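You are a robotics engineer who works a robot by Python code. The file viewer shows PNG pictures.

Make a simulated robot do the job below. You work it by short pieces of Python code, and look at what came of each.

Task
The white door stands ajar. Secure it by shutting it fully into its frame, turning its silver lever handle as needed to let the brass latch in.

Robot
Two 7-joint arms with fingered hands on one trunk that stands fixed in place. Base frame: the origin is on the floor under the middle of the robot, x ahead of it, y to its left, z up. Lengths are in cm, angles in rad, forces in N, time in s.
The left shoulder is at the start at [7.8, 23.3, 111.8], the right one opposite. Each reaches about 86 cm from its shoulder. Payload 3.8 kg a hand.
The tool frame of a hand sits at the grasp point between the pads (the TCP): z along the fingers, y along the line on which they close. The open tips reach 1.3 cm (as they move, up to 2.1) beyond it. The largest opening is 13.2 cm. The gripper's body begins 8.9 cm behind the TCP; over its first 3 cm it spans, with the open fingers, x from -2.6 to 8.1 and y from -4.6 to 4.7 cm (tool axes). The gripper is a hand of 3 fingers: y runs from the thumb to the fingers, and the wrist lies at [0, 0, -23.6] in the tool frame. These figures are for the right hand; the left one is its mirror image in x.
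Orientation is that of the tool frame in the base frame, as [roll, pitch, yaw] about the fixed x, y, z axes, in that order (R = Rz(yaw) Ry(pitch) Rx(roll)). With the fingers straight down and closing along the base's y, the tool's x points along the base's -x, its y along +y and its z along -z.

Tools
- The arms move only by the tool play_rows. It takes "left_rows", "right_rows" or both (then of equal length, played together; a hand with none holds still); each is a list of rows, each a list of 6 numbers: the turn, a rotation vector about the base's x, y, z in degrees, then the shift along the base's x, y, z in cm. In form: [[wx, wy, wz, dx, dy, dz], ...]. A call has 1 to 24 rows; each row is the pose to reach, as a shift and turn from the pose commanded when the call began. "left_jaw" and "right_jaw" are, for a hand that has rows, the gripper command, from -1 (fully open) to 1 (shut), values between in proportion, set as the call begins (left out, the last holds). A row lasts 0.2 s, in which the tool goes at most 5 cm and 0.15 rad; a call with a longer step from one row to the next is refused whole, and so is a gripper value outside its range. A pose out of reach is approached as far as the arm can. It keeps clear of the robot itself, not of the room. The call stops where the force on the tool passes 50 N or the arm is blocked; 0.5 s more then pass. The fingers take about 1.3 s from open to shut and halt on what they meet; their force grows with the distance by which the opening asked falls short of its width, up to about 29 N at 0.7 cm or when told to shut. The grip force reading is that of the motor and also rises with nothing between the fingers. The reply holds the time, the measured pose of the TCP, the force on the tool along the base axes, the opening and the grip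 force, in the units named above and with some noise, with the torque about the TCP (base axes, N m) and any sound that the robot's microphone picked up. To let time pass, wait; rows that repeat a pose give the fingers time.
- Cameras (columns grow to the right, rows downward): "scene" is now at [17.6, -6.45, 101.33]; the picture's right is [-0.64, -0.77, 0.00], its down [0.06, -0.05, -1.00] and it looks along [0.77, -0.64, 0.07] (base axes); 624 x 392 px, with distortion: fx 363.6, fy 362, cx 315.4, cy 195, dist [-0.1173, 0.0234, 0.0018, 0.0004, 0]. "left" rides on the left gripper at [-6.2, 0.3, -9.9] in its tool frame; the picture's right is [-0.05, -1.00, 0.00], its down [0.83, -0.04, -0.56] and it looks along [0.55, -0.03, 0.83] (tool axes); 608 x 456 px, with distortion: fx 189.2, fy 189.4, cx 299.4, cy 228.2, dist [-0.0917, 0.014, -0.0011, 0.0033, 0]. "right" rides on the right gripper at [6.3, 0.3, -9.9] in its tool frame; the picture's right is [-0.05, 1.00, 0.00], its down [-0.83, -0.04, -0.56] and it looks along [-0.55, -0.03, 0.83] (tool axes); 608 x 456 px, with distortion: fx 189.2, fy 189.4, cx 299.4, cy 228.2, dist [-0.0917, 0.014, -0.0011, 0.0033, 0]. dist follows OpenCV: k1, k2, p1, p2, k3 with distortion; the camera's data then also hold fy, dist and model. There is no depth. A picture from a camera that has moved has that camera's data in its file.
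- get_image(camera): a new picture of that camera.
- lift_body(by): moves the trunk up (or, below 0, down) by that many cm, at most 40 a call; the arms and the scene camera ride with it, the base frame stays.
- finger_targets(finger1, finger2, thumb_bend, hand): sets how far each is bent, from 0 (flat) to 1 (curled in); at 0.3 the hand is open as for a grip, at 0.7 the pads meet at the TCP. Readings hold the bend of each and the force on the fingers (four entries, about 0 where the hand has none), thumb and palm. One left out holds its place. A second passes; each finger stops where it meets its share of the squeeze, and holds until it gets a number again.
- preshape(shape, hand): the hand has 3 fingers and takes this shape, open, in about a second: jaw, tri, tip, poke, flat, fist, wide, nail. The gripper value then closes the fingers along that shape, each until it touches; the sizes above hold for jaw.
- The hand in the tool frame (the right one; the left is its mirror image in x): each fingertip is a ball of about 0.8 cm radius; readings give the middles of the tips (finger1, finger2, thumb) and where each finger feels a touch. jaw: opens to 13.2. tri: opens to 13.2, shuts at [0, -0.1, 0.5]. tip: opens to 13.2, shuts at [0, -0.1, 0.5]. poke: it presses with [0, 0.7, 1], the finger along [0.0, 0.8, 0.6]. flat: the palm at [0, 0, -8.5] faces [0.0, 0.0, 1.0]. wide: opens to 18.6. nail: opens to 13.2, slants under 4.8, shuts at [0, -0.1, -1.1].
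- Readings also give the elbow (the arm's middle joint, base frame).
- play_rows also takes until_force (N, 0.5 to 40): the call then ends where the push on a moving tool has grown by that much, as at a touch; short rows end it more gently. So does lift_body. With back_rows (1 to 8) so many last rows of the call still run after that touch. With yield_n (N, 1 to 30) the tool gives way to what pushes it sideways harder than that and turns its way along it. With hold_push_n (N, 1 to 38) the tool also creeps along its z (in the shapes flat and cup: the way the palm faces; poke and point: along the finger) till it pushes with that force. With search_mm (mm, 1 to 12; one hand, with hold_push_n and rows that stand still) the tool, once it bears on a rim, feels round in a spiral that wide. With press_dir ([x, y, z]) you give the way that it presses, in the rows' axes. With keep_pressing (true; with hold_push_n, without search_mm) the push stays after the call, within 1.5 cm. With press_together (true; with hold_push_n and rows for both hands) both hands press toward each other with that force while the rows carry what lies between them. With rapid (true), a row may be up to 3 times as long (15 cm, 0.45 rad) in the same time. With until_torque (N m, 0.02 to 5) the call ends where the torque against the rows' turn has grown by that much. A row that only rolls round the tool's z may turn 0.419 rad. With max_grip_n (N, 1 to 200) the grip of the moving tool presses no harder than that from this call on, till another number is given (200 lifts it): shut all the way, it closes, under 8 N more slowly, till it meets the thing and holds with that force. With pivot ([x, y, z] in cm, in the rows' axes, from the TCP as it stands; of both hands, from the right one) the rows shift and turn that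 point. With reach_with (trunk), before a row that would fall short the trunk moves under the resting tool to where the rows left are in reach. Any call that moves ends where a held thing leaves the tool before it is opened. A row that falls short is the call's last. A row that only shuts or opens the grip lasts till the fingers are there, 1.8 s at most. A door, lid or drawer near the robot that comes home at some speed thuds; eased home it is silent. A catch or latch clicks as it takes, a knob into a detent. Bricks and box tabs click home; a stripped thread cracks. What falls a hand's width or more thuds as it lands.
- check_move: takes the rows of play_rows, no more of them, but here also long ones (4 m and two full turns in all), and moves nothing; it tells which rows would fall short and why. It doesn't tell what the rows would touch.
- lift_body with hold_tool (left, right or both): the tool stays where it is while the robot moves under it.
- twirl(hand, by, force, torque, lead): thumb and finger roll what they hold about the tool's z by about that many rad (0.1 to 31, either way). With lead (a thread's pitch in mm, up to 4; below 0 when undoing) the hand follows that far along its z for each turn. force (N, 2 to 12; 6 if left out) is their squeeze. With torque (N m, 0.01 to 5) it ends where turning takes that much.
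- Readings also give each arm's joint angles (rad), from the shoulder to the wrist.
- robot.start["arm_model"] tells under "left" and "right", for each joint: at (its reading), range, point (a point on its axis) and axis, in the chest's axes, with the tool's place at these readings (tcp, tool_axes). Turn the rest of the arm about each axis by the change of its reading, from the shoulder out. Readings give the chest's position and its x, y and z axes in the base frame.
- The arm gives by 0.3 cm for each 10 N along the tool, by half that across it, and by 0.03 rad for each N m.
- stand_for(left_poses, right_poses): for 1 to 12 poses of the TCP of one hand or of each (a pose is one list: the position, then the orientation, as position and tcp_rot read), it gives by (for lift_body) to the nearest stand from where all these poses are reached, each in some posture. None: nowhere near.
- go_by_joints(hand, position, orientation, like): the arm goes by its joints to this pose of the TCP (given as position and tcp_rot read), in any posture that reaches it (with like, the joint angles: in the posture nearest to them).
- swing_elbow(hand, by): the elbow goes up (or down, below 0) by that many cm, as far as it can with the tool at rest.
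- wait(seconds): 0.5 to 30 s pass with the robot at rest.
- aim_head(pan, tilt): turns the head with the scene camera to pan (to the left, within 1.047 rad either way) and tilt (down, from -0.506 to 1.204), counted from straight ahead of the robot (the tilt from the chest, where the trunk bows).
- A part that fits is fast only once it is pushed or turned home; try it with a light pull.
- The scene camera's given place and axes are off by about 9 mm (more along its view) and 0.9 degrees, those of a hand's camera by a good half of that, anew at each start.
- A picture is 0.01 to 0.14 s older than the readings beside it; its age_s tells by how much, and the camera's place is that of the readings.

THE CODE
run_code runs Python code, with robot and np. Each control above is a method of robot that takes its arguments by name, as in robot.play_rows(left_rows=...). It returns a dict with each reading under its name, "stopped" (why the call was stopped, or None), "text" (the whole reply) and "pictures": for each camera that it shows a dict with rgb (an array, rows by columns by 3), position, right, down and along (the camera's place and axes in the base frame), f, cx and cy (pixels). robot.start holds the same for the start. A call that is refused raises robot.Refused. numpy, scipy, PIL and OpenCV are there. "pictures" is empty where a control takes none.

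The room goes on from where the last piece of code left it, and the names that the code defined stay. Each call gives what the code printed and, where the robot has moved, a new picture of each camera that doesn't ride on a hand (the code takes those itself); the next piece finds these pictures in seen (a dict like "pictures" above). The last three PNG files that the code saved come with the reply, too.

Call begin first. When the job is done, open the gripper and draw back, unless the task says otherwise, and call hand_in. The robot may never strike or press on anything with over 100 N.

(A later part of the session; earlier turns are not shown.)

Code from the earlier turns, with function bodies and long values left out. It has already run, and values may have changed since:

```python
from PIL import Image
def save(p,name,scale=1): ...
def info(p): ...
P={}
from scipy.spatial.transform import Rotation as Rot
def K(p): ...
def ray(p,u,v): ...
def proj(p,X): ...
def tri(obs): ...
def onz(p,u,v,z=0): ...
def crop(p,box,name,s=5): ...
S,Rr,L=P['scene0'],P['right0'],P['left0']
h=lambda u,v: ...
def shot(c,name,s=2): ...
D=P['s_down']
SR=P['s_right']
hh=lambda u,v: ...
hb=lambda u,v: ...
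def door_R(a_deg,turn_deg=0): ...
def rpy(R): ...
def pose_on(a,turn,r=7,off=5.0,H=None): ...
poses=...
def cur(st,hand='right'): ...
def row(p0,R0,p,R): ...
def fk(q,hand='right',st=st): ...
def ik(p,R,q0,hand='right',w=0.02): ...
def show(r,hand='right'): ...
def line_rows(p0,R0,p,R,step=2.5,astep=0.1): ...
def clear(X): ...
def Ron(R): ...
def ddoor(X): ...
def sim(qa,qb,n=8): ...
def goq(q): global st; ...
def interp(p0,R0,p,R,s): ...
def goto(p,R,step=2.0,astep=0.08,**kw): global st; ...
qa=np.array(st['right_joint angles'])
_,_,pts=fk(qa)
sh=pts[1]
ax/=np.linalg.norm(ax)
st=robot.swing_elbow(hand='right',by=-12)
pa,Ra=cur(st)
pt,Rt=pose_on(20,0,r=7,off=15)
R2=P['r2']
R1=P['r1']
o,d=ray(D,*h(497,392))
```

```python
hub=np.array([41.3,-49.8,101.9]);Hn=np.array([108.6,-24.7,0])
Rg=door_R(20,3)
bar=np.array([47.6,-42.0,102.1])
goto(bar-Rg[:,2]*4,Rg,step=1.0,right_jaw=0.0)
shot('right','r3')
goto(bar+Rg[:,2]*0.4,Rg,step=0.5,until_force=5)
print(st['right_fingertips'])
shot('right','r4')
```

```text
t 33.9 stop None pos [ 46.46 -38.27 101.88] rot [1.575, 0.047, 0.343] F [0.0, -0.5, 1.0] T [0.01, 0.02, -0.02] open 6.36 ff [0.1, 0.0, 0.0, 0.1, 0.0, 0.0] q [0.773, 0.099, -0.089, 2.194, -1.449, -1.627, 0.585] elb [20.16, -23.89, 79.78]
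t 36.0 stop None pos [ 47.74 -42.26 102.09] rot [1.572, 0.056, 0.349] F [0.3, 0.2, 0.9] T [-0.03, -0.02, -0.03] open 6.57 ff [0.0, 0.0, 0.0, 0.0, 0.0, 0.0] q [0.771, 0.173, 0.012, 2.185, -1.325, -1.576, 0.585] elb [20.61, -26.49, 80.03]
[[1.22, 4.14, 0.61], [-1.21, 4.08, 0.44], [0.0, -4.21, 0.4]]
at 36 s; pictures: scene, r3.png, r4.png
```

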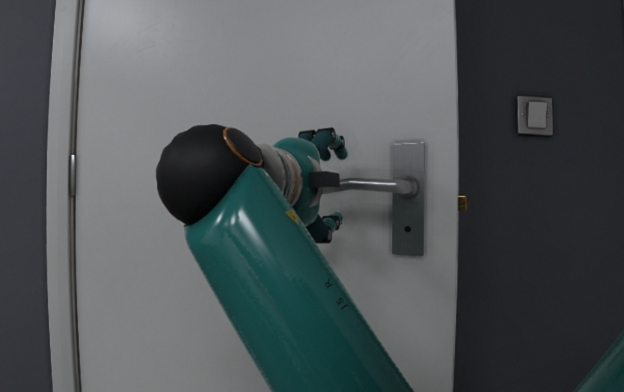

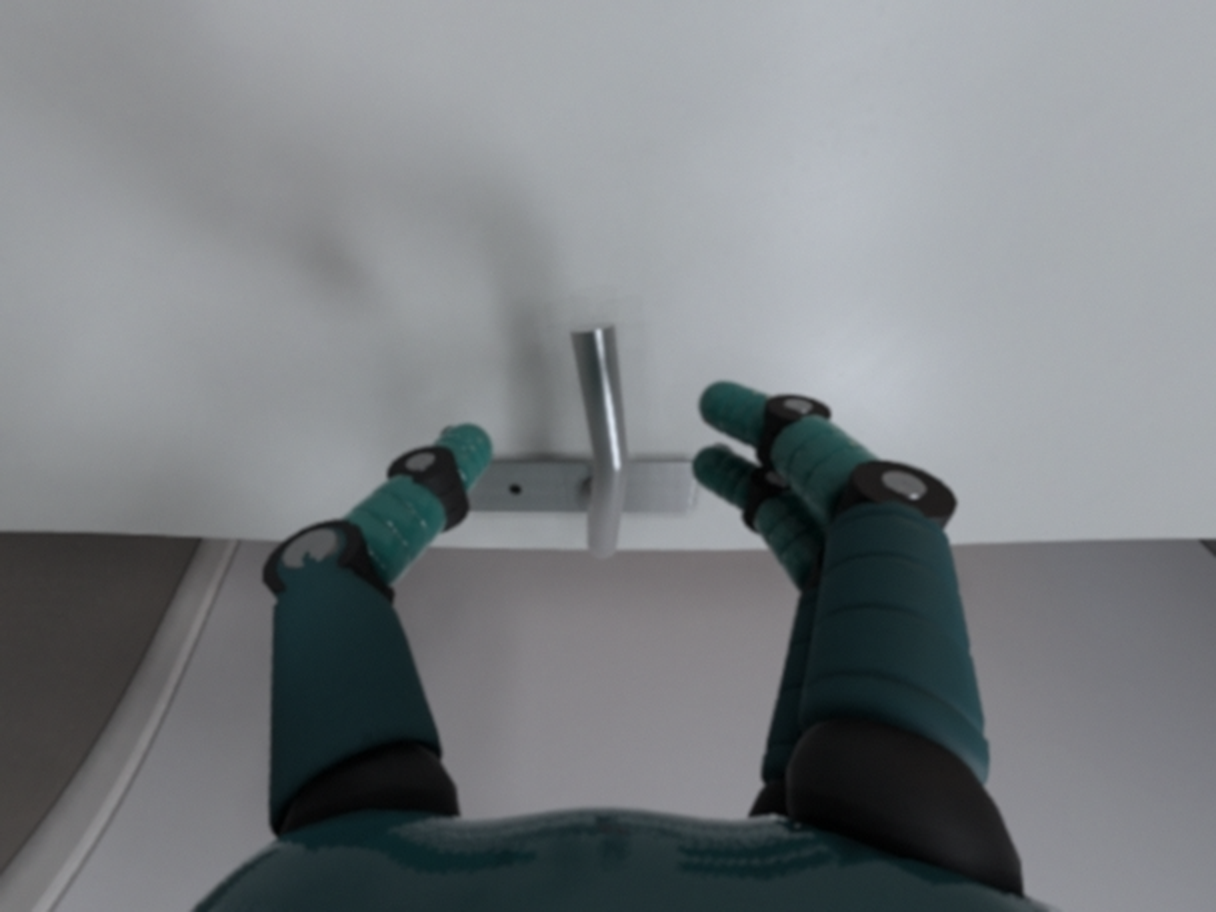

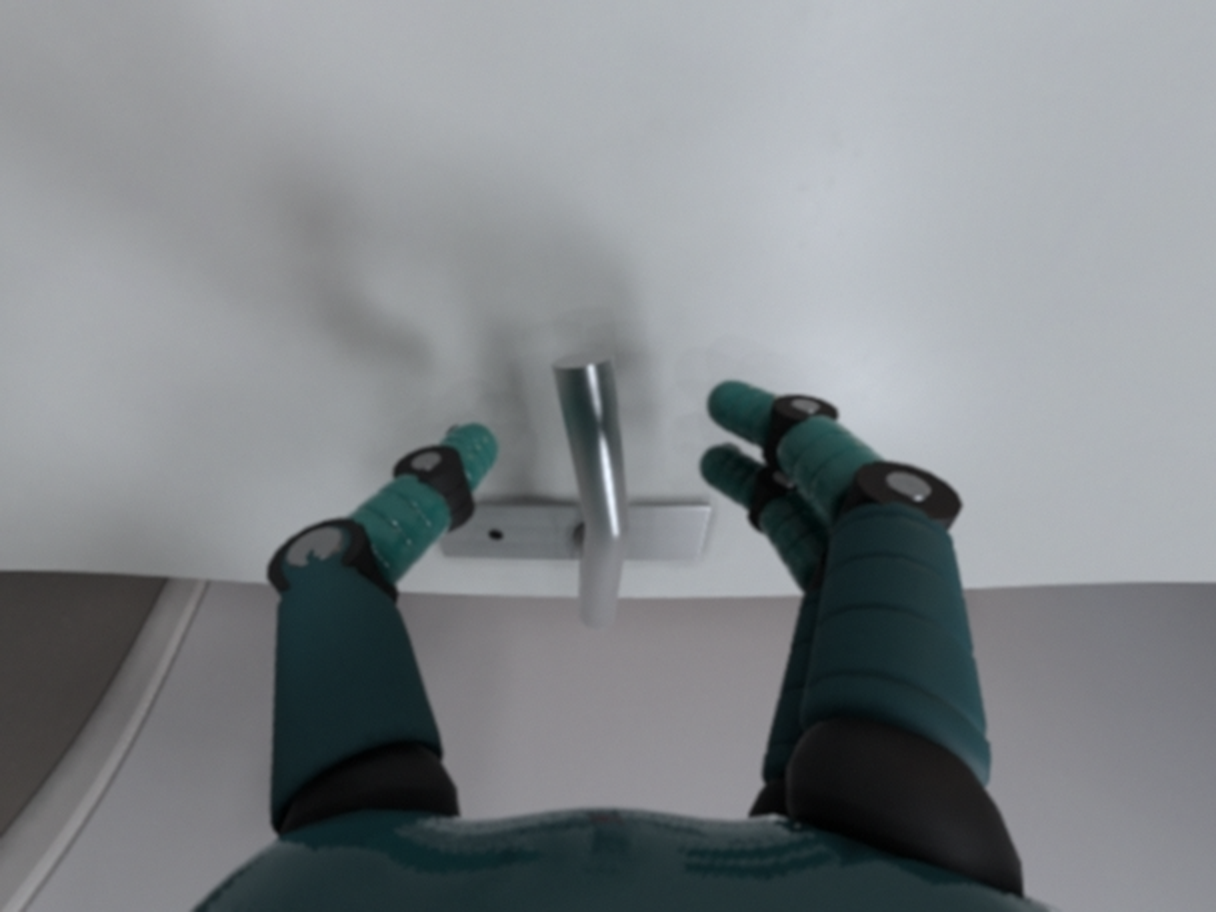

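```python
R3,R4=P['r3'],P['r4']
p0,R0=cur(st)
for nm,obs in [('tip',[(Rr,*hb(803,728)),(R2,*h(593,263)),(R3,*h(593,330)),(R4,*h(583,363)),(R1,*h(551,743))]),('kink',[(Rr,*hb(735,622)),(R2,*h(613,378)),(R3,*h(608,462)),(R4,*h(605,528))]),('key',[(Rr,*h(479,439)),(R2,*h(533,430)),(R3,*h(516,489)),(R4,*h(496,535))])]:
    X,e=tri(obs);print(nm,X,e,'tool',R0.T@(X-p0))
    X,e=tri(obs[1:]);print('  ',X,e,'tool',R0.T@(X-p0))
print([proj(R4,p0+R0@np.array(t))[0]*2 for t in st['right_fingertips']])
```

```text
tip [ 50.33 -41.26 101.72] [0.24 0.08 0.1  0.1  0.04] tool [ 2.79 -0.22 -0.05]
   [ 50.31 -41.49 101.66] [0.02 0.04 0.06 0.07] tool [ 2.69 -0.28  0.15]
kink [ 45.03 -42.48 102.44] [0.56 0.22 0.24 0.17] tool [-2.64  0.2  -0.72]
   [ 44.79 -42.88 102.31] [0.09 0.06 0.04] tool [-2.99  0.05 -0.42]
key [ 41.19 -49.72  96.43] [0.08 0.05 0.06 0.04] tool [-8.37 -6.13  4.78]
   [ 41.11 -49.93  96.36] [0.02 0.05 0.03] tool [-8.52 -6.21  4.94]
[array([732.55, 398.29]), array([722.15, 466.47]), array([471.07, 447.41])]
at 36 s; pictures: none, as the robot has not moved
```

```python
st=robot.play_rows(right_rows=[[0,0,0]+list(-Rg[:,2]*0.6+np.array([0,0,-0.05]))]*2);show(st)
st=robot.play_rows(right_rows=[[0]*6]*8,right_jaw=1.0);show(st)
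print(st['text'])
shot('right','r5')
```

```text
t 36.6 stop None pos [ 47.37 -41.68 102.18] rot [1.572, 0.056, 0.349] F [0.1, 1.2, -0.4] T [-0.01, 0.01, -0.01] open 6.57 ff [0.1, 0.0, 0.0, 0.1, 0.1, 0.1] q [0.768, 0.164, -0.002, 2.194, -1.34, -1.583, 0.579] elb [20.54, -26.01, 79.71]
t 40.8 stop None pos [ 47.46 -41.77 102.12] rot [1.574, 0.058, 0.349] F [-0.8, -0.7, 0.9] T [-0.01, 0.07, 0.0] open 1.1 ff [13.2, 12.7, 0.0, 0.1, 29.6, 0.0] q [0.768, 0.164, -0.002, 2.194, -1.339, -1.583, 0.579] elb [20.61, -26.13, 80.04]
t: 40.8
left_position: [39.95, 29.84, 107.53]
left_tcp_rot: [-3.141, -0.001, 3.141]
left_force: [-0.2, 0.1, -0.6]
left_mean force: [0.09, -0.01, 0.05]
left_ft_torque: [0.01, -0.02, -0.01]
left_opening: 13.18
left_finger_force: 0.2
left_shape: jaw
left_bend: [0.3, 0.3, 0.3]
left_finger forces: [0.0, 0.1, 0.0, 0.1, 0.1, 0.0]
left_fingertips: [[-1.15, 7.39, 0.49], [1.33, 7.36, 0.5], [-0.02, -7.48, 0.32]]
left_joint angles: [2.121, 1.651, -1.154, 2.014, -1.089, 1.841, -0.639]
left_elbow: [21.2, 51.15, 121.51]
right_position: [47.46, -41.77, 102.12]
right_tcp_rot: [1.574, 0.058, 0.349]
right_force: [-0.8, -0.7, 0.9]
right_mean force: [-0.06, -0.24, 0.02]
right_ft_torque: [-0.01, 0.07, 0.0]
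right_opening: 1.1
right_finger_force: 29.4
right_shape: jaw
right_bend: [0.68, 0.67, 0.67]
right_finger forces: [13.2, 12.7, 0.0, 0.1, 29.6, 0.0]
right_fingertips: [[1.17, 1.23, 0.54], [-1.19, 1.32, 0.61], [-0.01, -1.4, 0.34]]
right_touch: [[1.1, 0.68, 0.35], [-1.25, 0.83, 0.37], [0.09, -0.79, 0.33]]
right_joint angles: [0.768, 0.164, -0.002, 2.194, -1.339, -1.583, 0.579]
right_elbow: [20.61, -26.13, 80.04]
right joints allow a turn about the tool's z of: [2.443, -3.665]
trunk travel left (down, up): [-40.0, 8.2]
chest position: [3.32, -0.09, 110.11]
chest axes: [[0.9146, 0.0001, -0.4043], [0.0, 1.0, 0.0002], [0.4043, -0.0002, 0.9146]]
head pan, tilt: [-0.799, 0.0]
at 41 s; pictures: scene, r5.png
```

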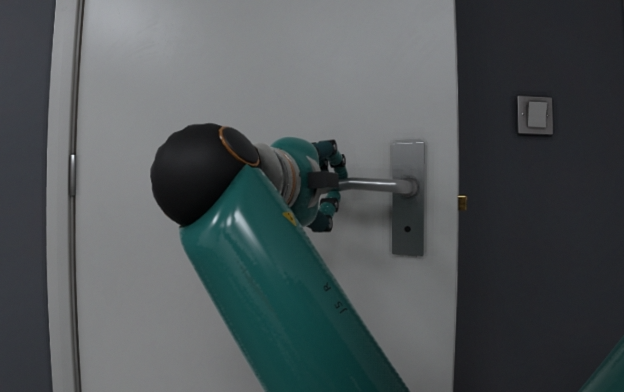

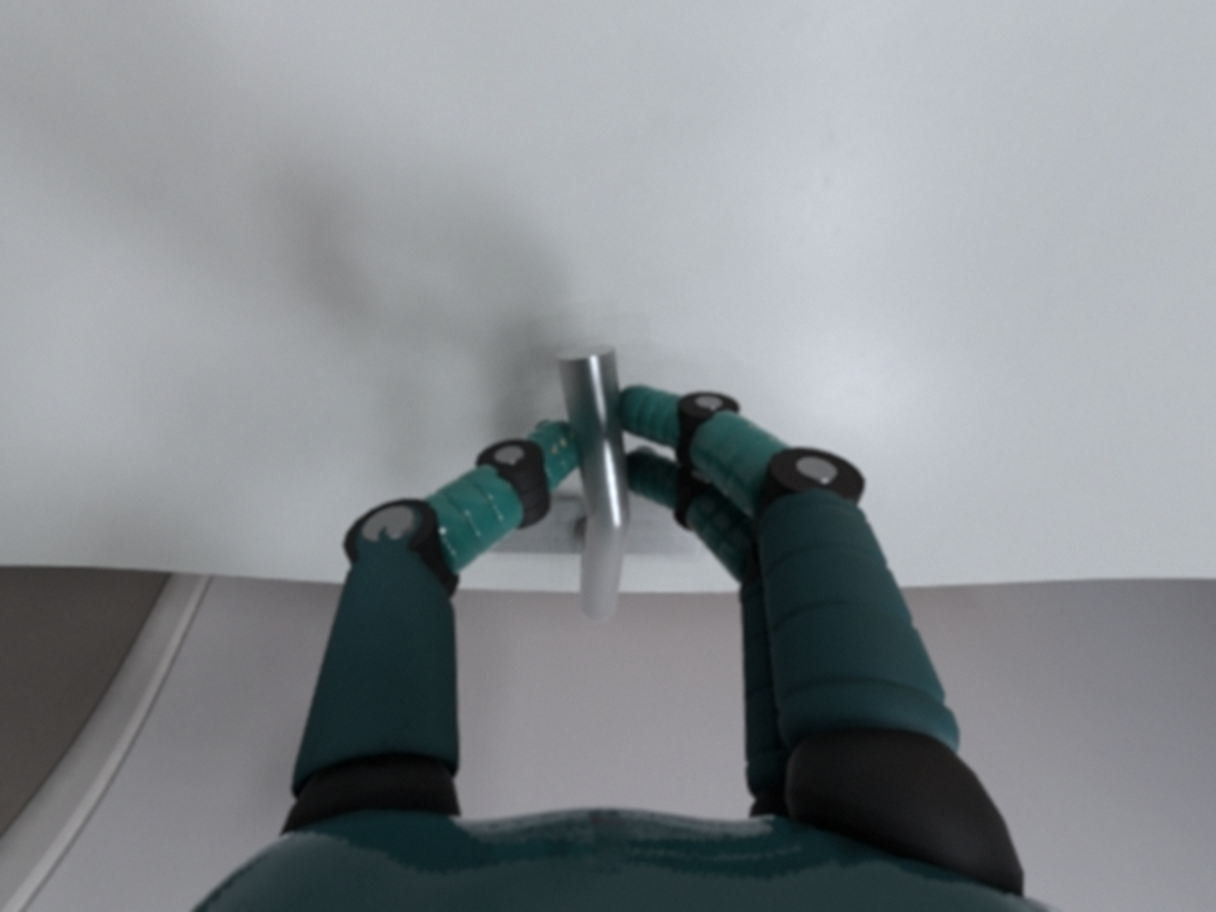

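```python
pg=bar+Rg[:,2]*0.4-Rg[:,2]*0.6+np.array([0,0,-0.05]); 
def hpose(a,turn):
    n=door_R(20)[:,2];Rt=Rot.from_rotvec(-n*np.radians(turn)).as_matrix()
    p=hub+Rt@(pg-hub);R=Rt@Rg
    Rz=Rot.from_euler('z',a,degrees=True).as_matrix()
    return Hn+Rz@(p-Hn),Rz@R
state=[0.,0.]
def hmove(a,turn,n,**kw):
    global st,state
    pc,Rc=hpose(*state)
    rows=[row(pc,Rc,*hpose(state[0]+(a-state[0])*k/n,state[1]+(turn-state[1])*k/n)) for k in range(1,n+1)]
    st=robot.play_rows(right_rows=rows,**kw);show(st)
    if not st['stopped']: state=[a,turn]
    p,R=cur(st);pe,Re=hpose(a,turn)
    print('   state',state,'err',Re.T@(p-pe),'Ftool',R.T@np.array(st['right_force']),'tips',st['right_fingertips'],'touch',st.get('right_touch'))
    return st
ims=[]
def grab(box=(290,130,490,270),s=3):
    p=robot.get_image(camera='scene')['pictures']['scene']
    im=Image.fromarray(p['rgb']).crop(box);ims.append(im.resize((im.width*s,im.height*s),Image.BICUBIC));return p
def sheet(name):
    w,hh_=ims[0].size;n=len(ims);c=min(n,2);r=(n+c-1)//c
    out=Image.new('RGB',(w*c,hh_*r))
    for i,im in enumerate(ims): out.paste(im,(i%c*w,i//c*hh_))
    out.save(name);ims.clear()
grab()
for t in [8,16,24]:
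    hmove(0,t,4);grab()
    if st['stopped'] or np.linalg.norm(st['right_force'])>22:break
sheet('a.png');shot('right','r6')
```

```text
t 41.9 stop None pos [ 47.26 -41.73 101.04] rot [1.568, 0.194, 0.35] F [-1.9, 0.7, 1.3] T [0.01, -0.09, 0.02] open 1.05 ff [15.3, 13.3, 0.1, 0.0, 27.7, 0.0] q [0.742, 0.171, -0.016, 2.183, -1.342, -1.583, 0.482] elb [19.66, -26.36, 79.59]
   state [0, 8] err [-0.2   0.15 -0.17] Ftool [-1.77  0.98 -1.31] tips [[1.17, 1.23, 0.54], [-1.19, 1.32, 0.61], [0.01, -1.27, 0.41]] touch [[1.11, 0.67, 0.42], [-1.16, 0.8, 0.28], [-0.05, -0.88, 0.29]]
t 43.2 stop None pos [ 47.02 -41.66  99.95] rot [1.569, 0.337, 0.356] F [-0.1, -0.1, 1.5] T [0.03, -0.07, 0.04] open 1.05 ff [15.7, 13.1, 0.0, 0.0, 27.6, 0.0] q [0.709, 0.176, -0.028, 2.183, -1.337, -1.583, 0.374] elb [18.49, -27.07, 79.14]
   state [0, 16] err [-0.22  0.21 -0.32] Ftool [-0.62  1.37  0.06] tips [[1.18, 1.25, 0.41], [-1.19, 1.32, 0.61], [0.01, -1.27, 0.41]] touch [[1.13, 0.82, 0.51], [-1.24, 0.81, 0.32], [0.04, -0.79, 0.31]]
t 44.2 stop None pos [ 46.76 -41.87  98.77] rot [1.568, 0.478, 0.352] F [-2.2, -0.6, 3.0] T [0.05, -0.04, -0.02] open 1.04 ff [15.5, 13.5, 0.0, 0.0, 27.3, 0.0] q [0.677, 0.195, -0.049, 2.175, -1.335, -1.6, 0.276] elb [17.64, -27.77, 78.72]
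   state [0, 24] err [-0.16  0.17 -0.21] Ftool [-3.4   1.62 -0.19] tips [[1.23, 1.22, 0.54], [-1.19, 1.32, 0.61], [0.01, -1.27, 0.41]] touch [[1.15, 0.78, 0.36], [-1.15, 0.83, 0.38], [0.04, -0.71, 0.34]]
at 44 s; pictures: scene, a.png, r6.png
```

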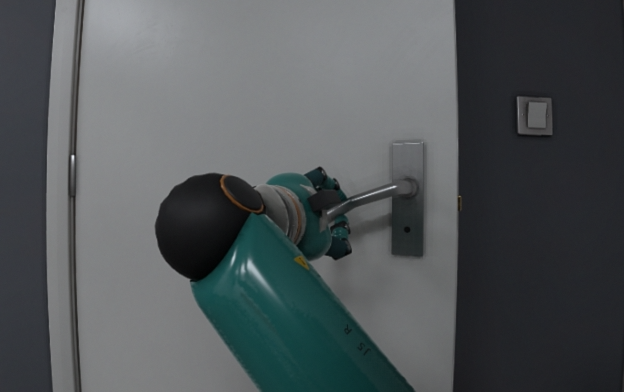

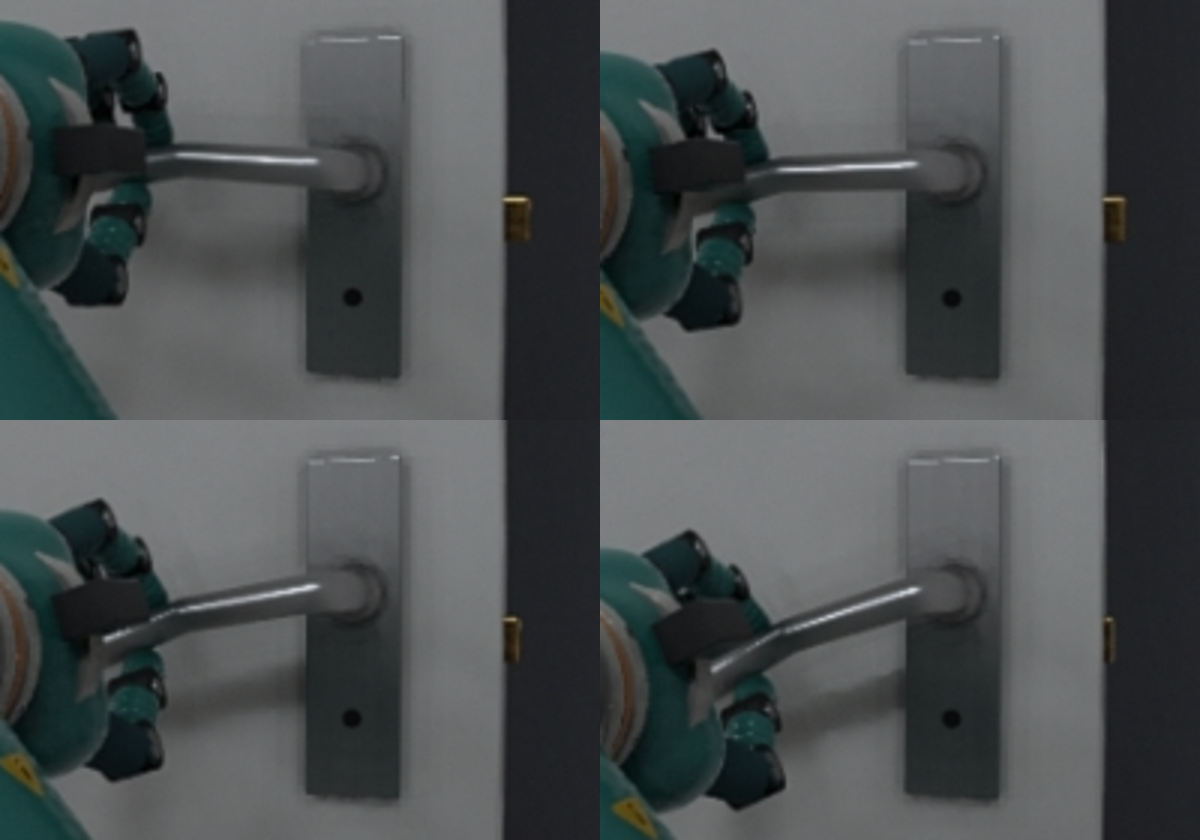

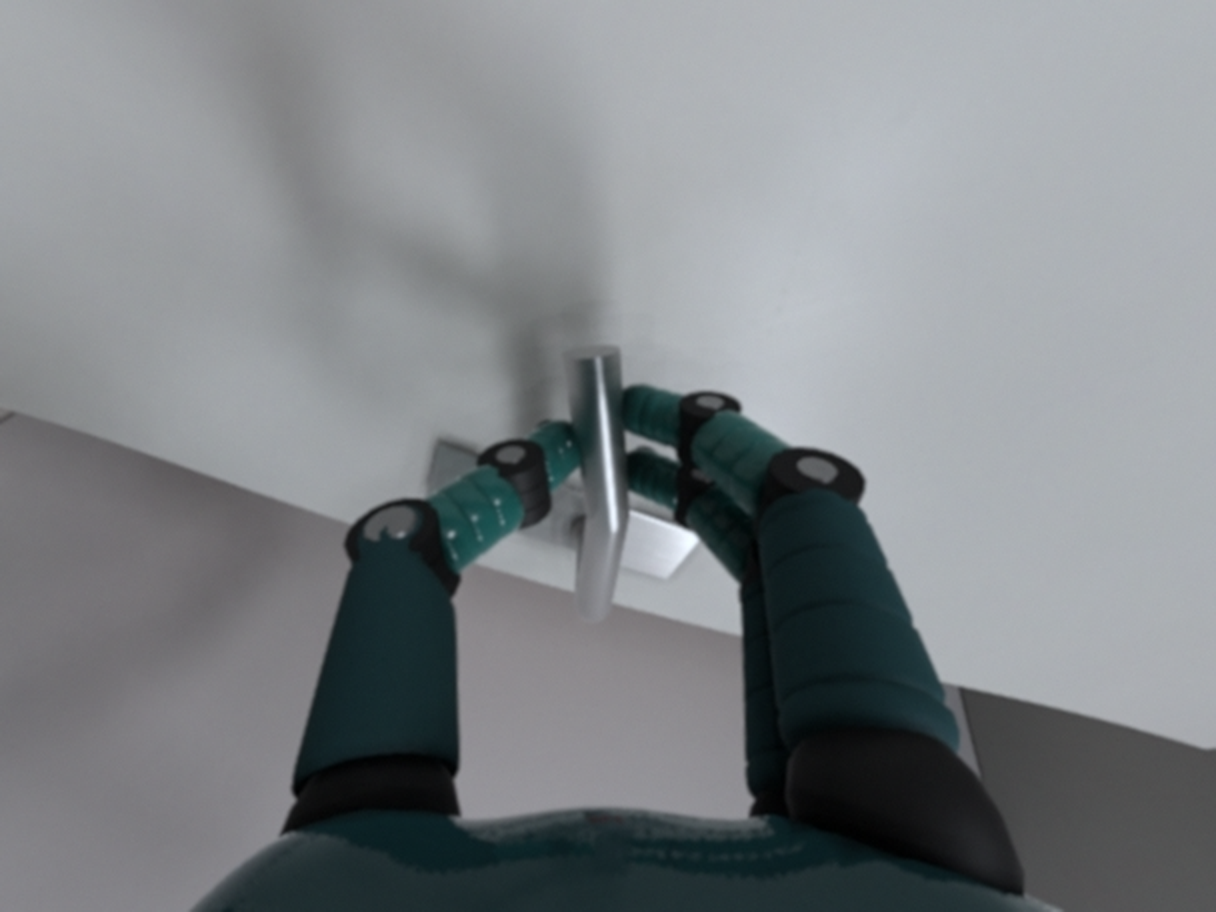

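```python
for t in [29,33,37,40]:
    hmove(0,t,3);grab()
    p,R=cur(st);Ft=R.T@np.array(st['right_force'])
    if st['stopped'] or Ft[1]>6:break
sheet('a.png')
```

```text
t 45.3 stop None pos [ 46.54 -42.    98.19] rot [1.572, 0.562, 0.355] F [-1.7, -0.1, 3.0] T [0.01, -0.09, 0.02] open 1.04 ff [15.9, 13.3, 0.0, 0.0, 27.2, 0.0] q [0.656, 0.199, -0.054, 2.182, -1.33, -1.6, 0.206] elb [16.97, -27.99, 78.57]
   state [0, 29] err [-0.16  0.28 -0.16] Ftool [-2.98  1.67 -0.5 ] tips [[1.26, 1.28, 0.49], [-1.19, 1.32, 0.61], [0.01, -1.27, 0.41]] touch [[1.18, 0.84, 0.43], [-1.17, 0.8, 0.35], [0.09, -0.81, 0.29]]
t 46.2 stop None pos [ 46.25 -42.11  97.6 ] rot [1.567, 0.628, 0.348] F [2.1, 0.4, 2.5] T [0.02, -0.04, 0.04] open 1.04 ff [16.0, 14.1, 0.0, 0.0, 27.1, 0.0] q [0.639, 0.204, -0.061, 2.18, -1.333, -1.602, 0.161] elb [16.69, -28.21, 78.65]
   state [0, 33] err [-0.15  0.2  -0.16] Ftool [0.24 3.26 0.35] tips [[1.26, 1.28, 0.49], [-1.19, 1.32, 0.61], [0.01, -1.27, 0.41]] touch [[1.12, 0.78, 0.44], [-1.21, 0.89, 0.26], [0.01, -0.8, 0.27]]
t 47.3 stop None pos [ 46.02 -42.27  97.13] rot [1.568, 0.702, 0.355] F [0.4, -1.2, 3.2] T [0.01, -0.07, -0.01] open 1.04 ff [16.3, 13.6, 0.0, 0.0, 27.3, 0.0] q [0.618, 0.211, -0.066, 2.187, -1.326, -1.599, 0.101] elb [15.85, -28.62, 78.53]
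   state [0, 37] err [-0.13  0.25 -0.09] Ftool [-2.1   2.41  1.27] tips [[1.26, 1.28, 0.49], [-1.19, 1.32, 0.61], [0.01, -1.27, 0.41]] touch [[1.18, 0.85, 0.35], [-1.24, 0.75, 0.34], [-0.03, -0.9, 0.3]]
t 48.3 stop None pos [ 45.68 -42.3   96.81] rot [1.566, 0.751, 0.352] F [0.8, -0.1, 2.7] T [0.02, -0.02, 0.0] open 1.04 ff [16.5, 13.5, 0.1, 0.1, 27.3, 0.0] q [0.607, 0.211, -0.07, 2.189, -1.33, -1.604, 0.061] elb [15.4, -28.46, 78.28]
   state [0, 40] err [-0.21  0.23 -0.17] Ftool [-1.32  2.46  0.38] tips [[1.26, 1.28, 0.49], [-1.19, 1.32, 0.61], [0.01, -1.27, 0.41]] touch [[1.09, 0.8, 0.38], [-1.26, 0.77, 0.31], [-0.02, -0.85, 0.3]]
at 48 s; pictures: scene, a.png
```

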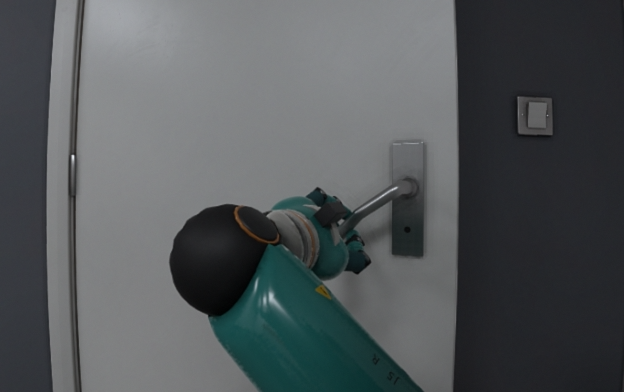

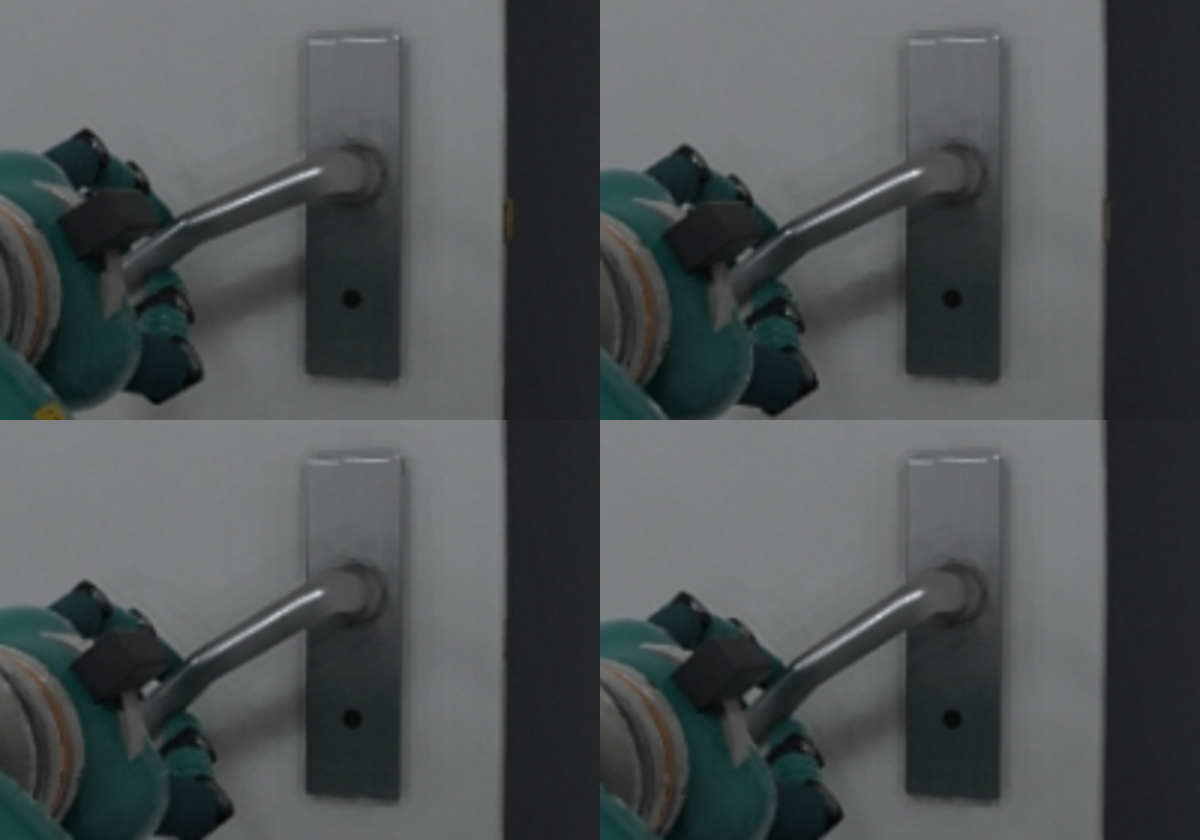

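```python
for a in [3,7,11,15]:
    hmove(a,40,6,until_force=12);grab((220,110,420,250))
    p,R=cur(st)
    if st['stopped'] or np.linalg.norm(st['right_force'])>10:break
sheet('a.png');shot('right','r7')
```

```text
t 50.1 stop None pos [ 46.67 -45.59  96.77] rot [1.566, 0.754, 0.403] F [0.4, -0.5, 3.1] T [0.06, -0.08, -0.02] open 1.04 ff [16.6, 13.4, 0.0, 0.1, 27.0, 0.0] q [0.572, 0.283, 0.01, 2.199, -1.19, -1.534, 0.077] elb [14.69, -31.24, 78.81]
   state [3, 40] err [-0.2   0.19 -0.16] Ftool [-2.    2.37  0.63] tips [[1.17, 1.19, 0.49], [-1.19, 1.32, 0.61], [0.01, -1.27, 0.41]] touch [[1.13, 0.78, 0.34], [-1.24, 0.72, 0.34], [-0.01, -0.86, 0.28]]
t 52.5 stop None pos [ 48.28 -49.99  96.73] rot [1.568, 0.749, 0.471] F [0.6, -0.2, 3.5] T [0.01, -0.03, 0.01] open 1.03 ff [16.7, 13.4, 0.0, 0.1, 26.8, 0.0] q [0.538, 0.361, 0.131, 2.176, -1.012, -1.415, 0.096] elb [13.83, -34.42, 79.06]
   state [7, 40] err [-0.22  0.12 -0.04] Ftool [-2.06  2.86  0.46] tips [[1.17, 1.19, 0.49], [-1.19, 1.32, 0.61], [0.01, -1.27, 0.41]] touch [[1.05, 0.69, 0.45], [-1.19, 0.79, 0.31], [0.02, -0.81, 0.37]]
t 54.7 stop None pos [ 50.11 -54.02  96.88] rot [1.569, 0.75, 0.545] F [1.2, -0.1, 4.0] T [0.05, 0.02, 0.05] open 1.03 ff [16.7, 13.4, 0.1, 0.0, 26.6, 0.0] q [0.508, 0.454, 0.229, 2.126, -0.836, -1.302, 0.124] elb [13.45, -37.57, 80.32]
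   state [11, 40] err [-0.33  0.22 -0.19] Ftool [-2.01  3.59  0.71] tips [[1.17, 1.19, 0.49], [-1.19, 1.32, 0.61], [0.01, -1.27, 0.41]] touch [[1.04, 0.72, 0.42], [-1.21, 0.8, 0.27], [0.05, -0.7, 0.34]]
t 56.9 stop None pos [ 52.35 -57.96  96.83] rot [1.567, 0.75, 0.609] F [1.6, 0.7, 2.3] T [0.05, -0.02, 0.03] open 1.03 ff [16.7, 13.5, 0.0, 0.0, 26.4, 0.1] q [0.496, 0.536, 0.314, 2.033, -0.695, -1.166, 0.145] elb [12.78, -39.75, 81.53]
   state [15, 40] err [-0.23  0.24 -0.21] Ftool [-0.31  2.85  0.35] tips [[1.17, 1.19, 0.49], [-1.19, 1.32, 0.61], [0.01, -1.27, 0.41]] touch [[1.13, 0.74, 0.37], [-1.2, 0.74, 0.32], [0.0, -0.85, 0.24]]
at 57 s; pictures: scene, a.png, r7.png
```

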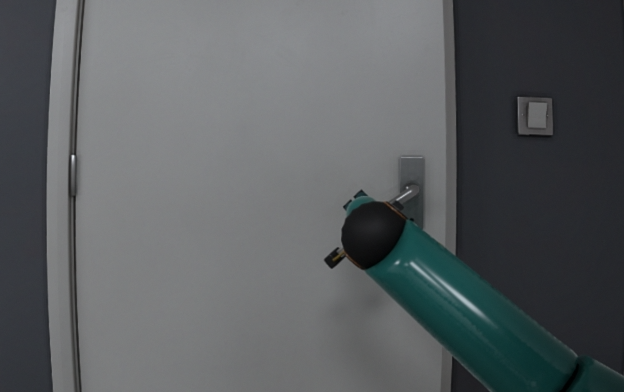

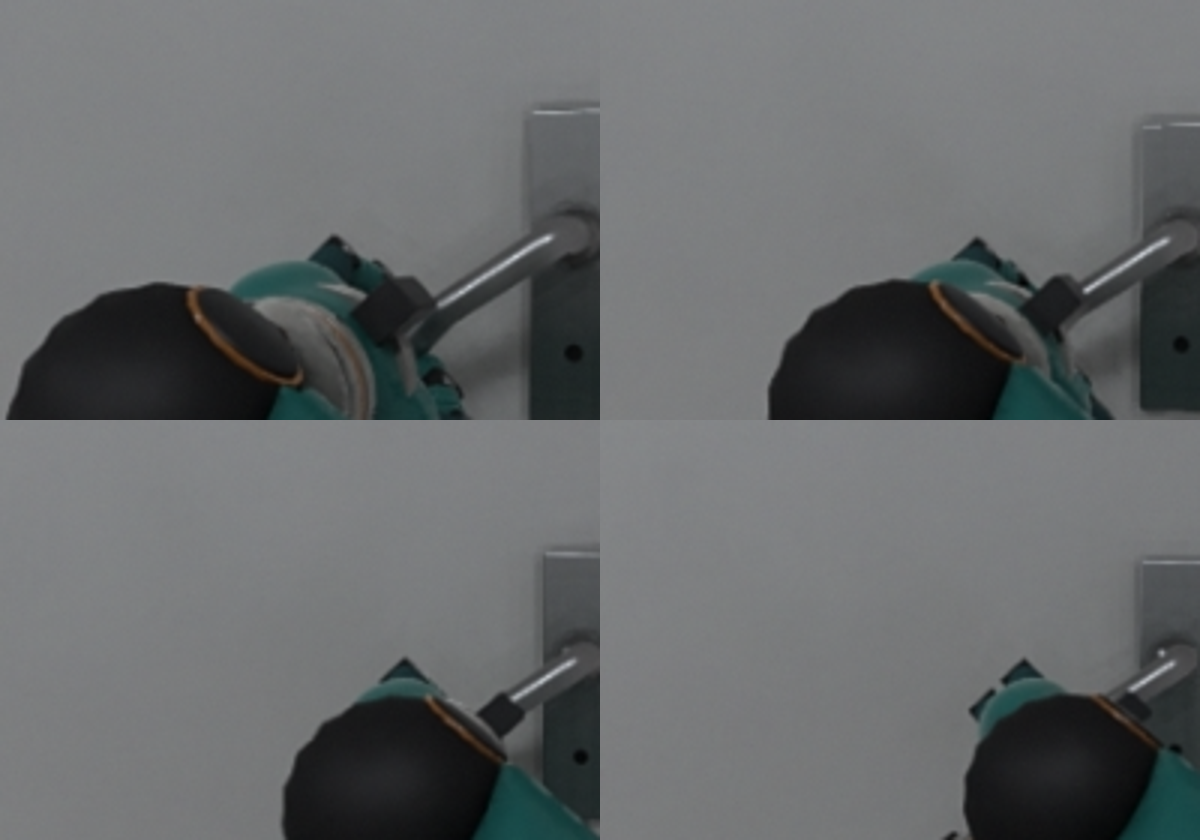

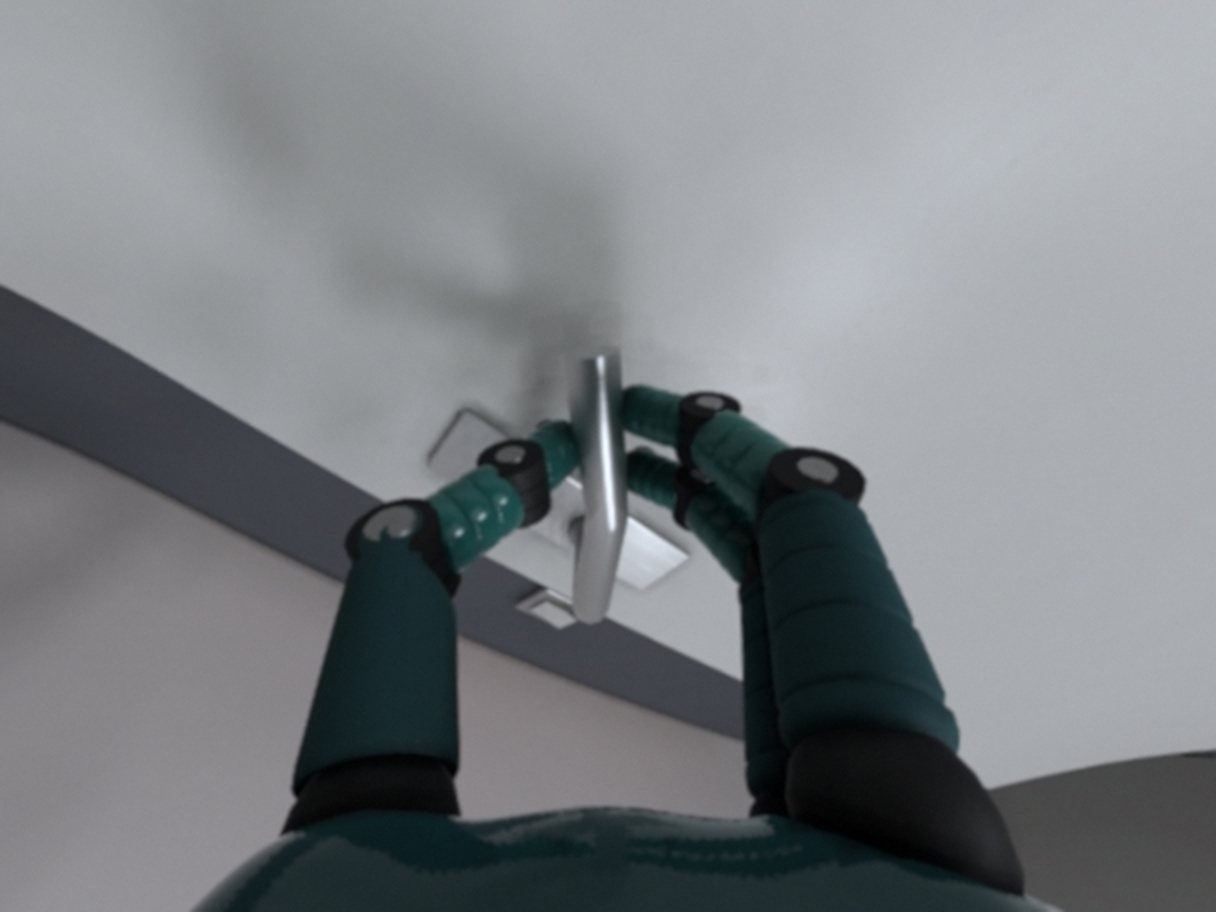

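```python
for a,n in [(19,8),(21.5,8),(23,6)]:
    hmove(a,40,n,until_force=7)
    if st['stopped'] or np.linalg.norm(st['right_force'])>10:break
shot('right','r8');crop(shot('scene','s8'),(330,110,530,270),'a.png',5)
```

```text
t 59.2 stop None pos [ 54.83 -61.97  96.88] rot [1.573, 0.755, 0.683] F [-0.4, 0.1, 3.2] T [0.08, -0.06, -0.02] open 1.06 ff [17.1, 12.8, 0.0, 0.0, 26.9, 0.0] q [0.501, 0.625, 0.377, 1.906, -0.557, -1.023, 0.154] elb [13.5, -42.51, 83.1]
   state [19, 40] err [-0.33  0.22 -0.07] Ftool [-2.37  2.16 -0.33] tips [[1.14, 1.28, 0.41], [-1.19, 1.32, 0.61], [0.06, -1.41, 0.41]] touch [[1.09, 0.87, 0.36], [-1.11, 0.78, 0.21], [0.02, -0.86, 0.28]]
t 61.1 stop None pos [ 56.48 -64.23  96.9 ] rot [1.565, 0.753, 0.721] F [-1.1, 0.5, 4.9] T [0.11, 0.0, -0.01] open 1.07 ff [16.9, 13.3, 0.0, 0.1, 26.4, 0.0] q [0.508, 0.686, 0.393, 1.81, -0.497, -0.927, 0.182] elb [13.72, -44.11, 84.61]
   state [21.5, 40] err [-0.33  0.24 -0.12] Ftool [-3.71  3.24 -1.08] tips [[1.14, 1.28, 0.41], [-1.19, 1.32, 0.61], [-0.03, -1.23, 0.35]] touch [[1.02, 0.63, 0.41], [-1.11, 0.85, 0.2], [-0.01, -0.79, 0.26]]
t 62.7 stop None pos [ 57.4  -65.45  96.98] rot [1.565, 0.752, 0.748] F [-1.4, -0.7, 5.1] T [0.1, -0.05, 0.02] open 1.07 ff [17.1, 13.1, 0.1, 0.1, 26.8, 0.1] q [0.515, 0.717, 0.401, 1.754, -0.456, -0.869, 0.183] elb [14.15, -45.06, 85.17]
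   state [23, 40] err [-0.39  0.3  -0.31] Ftool [-4.58  2.7  -0.42] tips [[1.14, 1.28, 0.41], [-1.15, 1.27, 0.54], [-0.03, -1.23, 0.35]] touch [[1.15, 0.64, 0.47], [-1.07, 0.81, 0.31], [-0.02, -0.8, 0.27]]
at 63 s; pictures: scene, r8.png, s8.png, a.png
```

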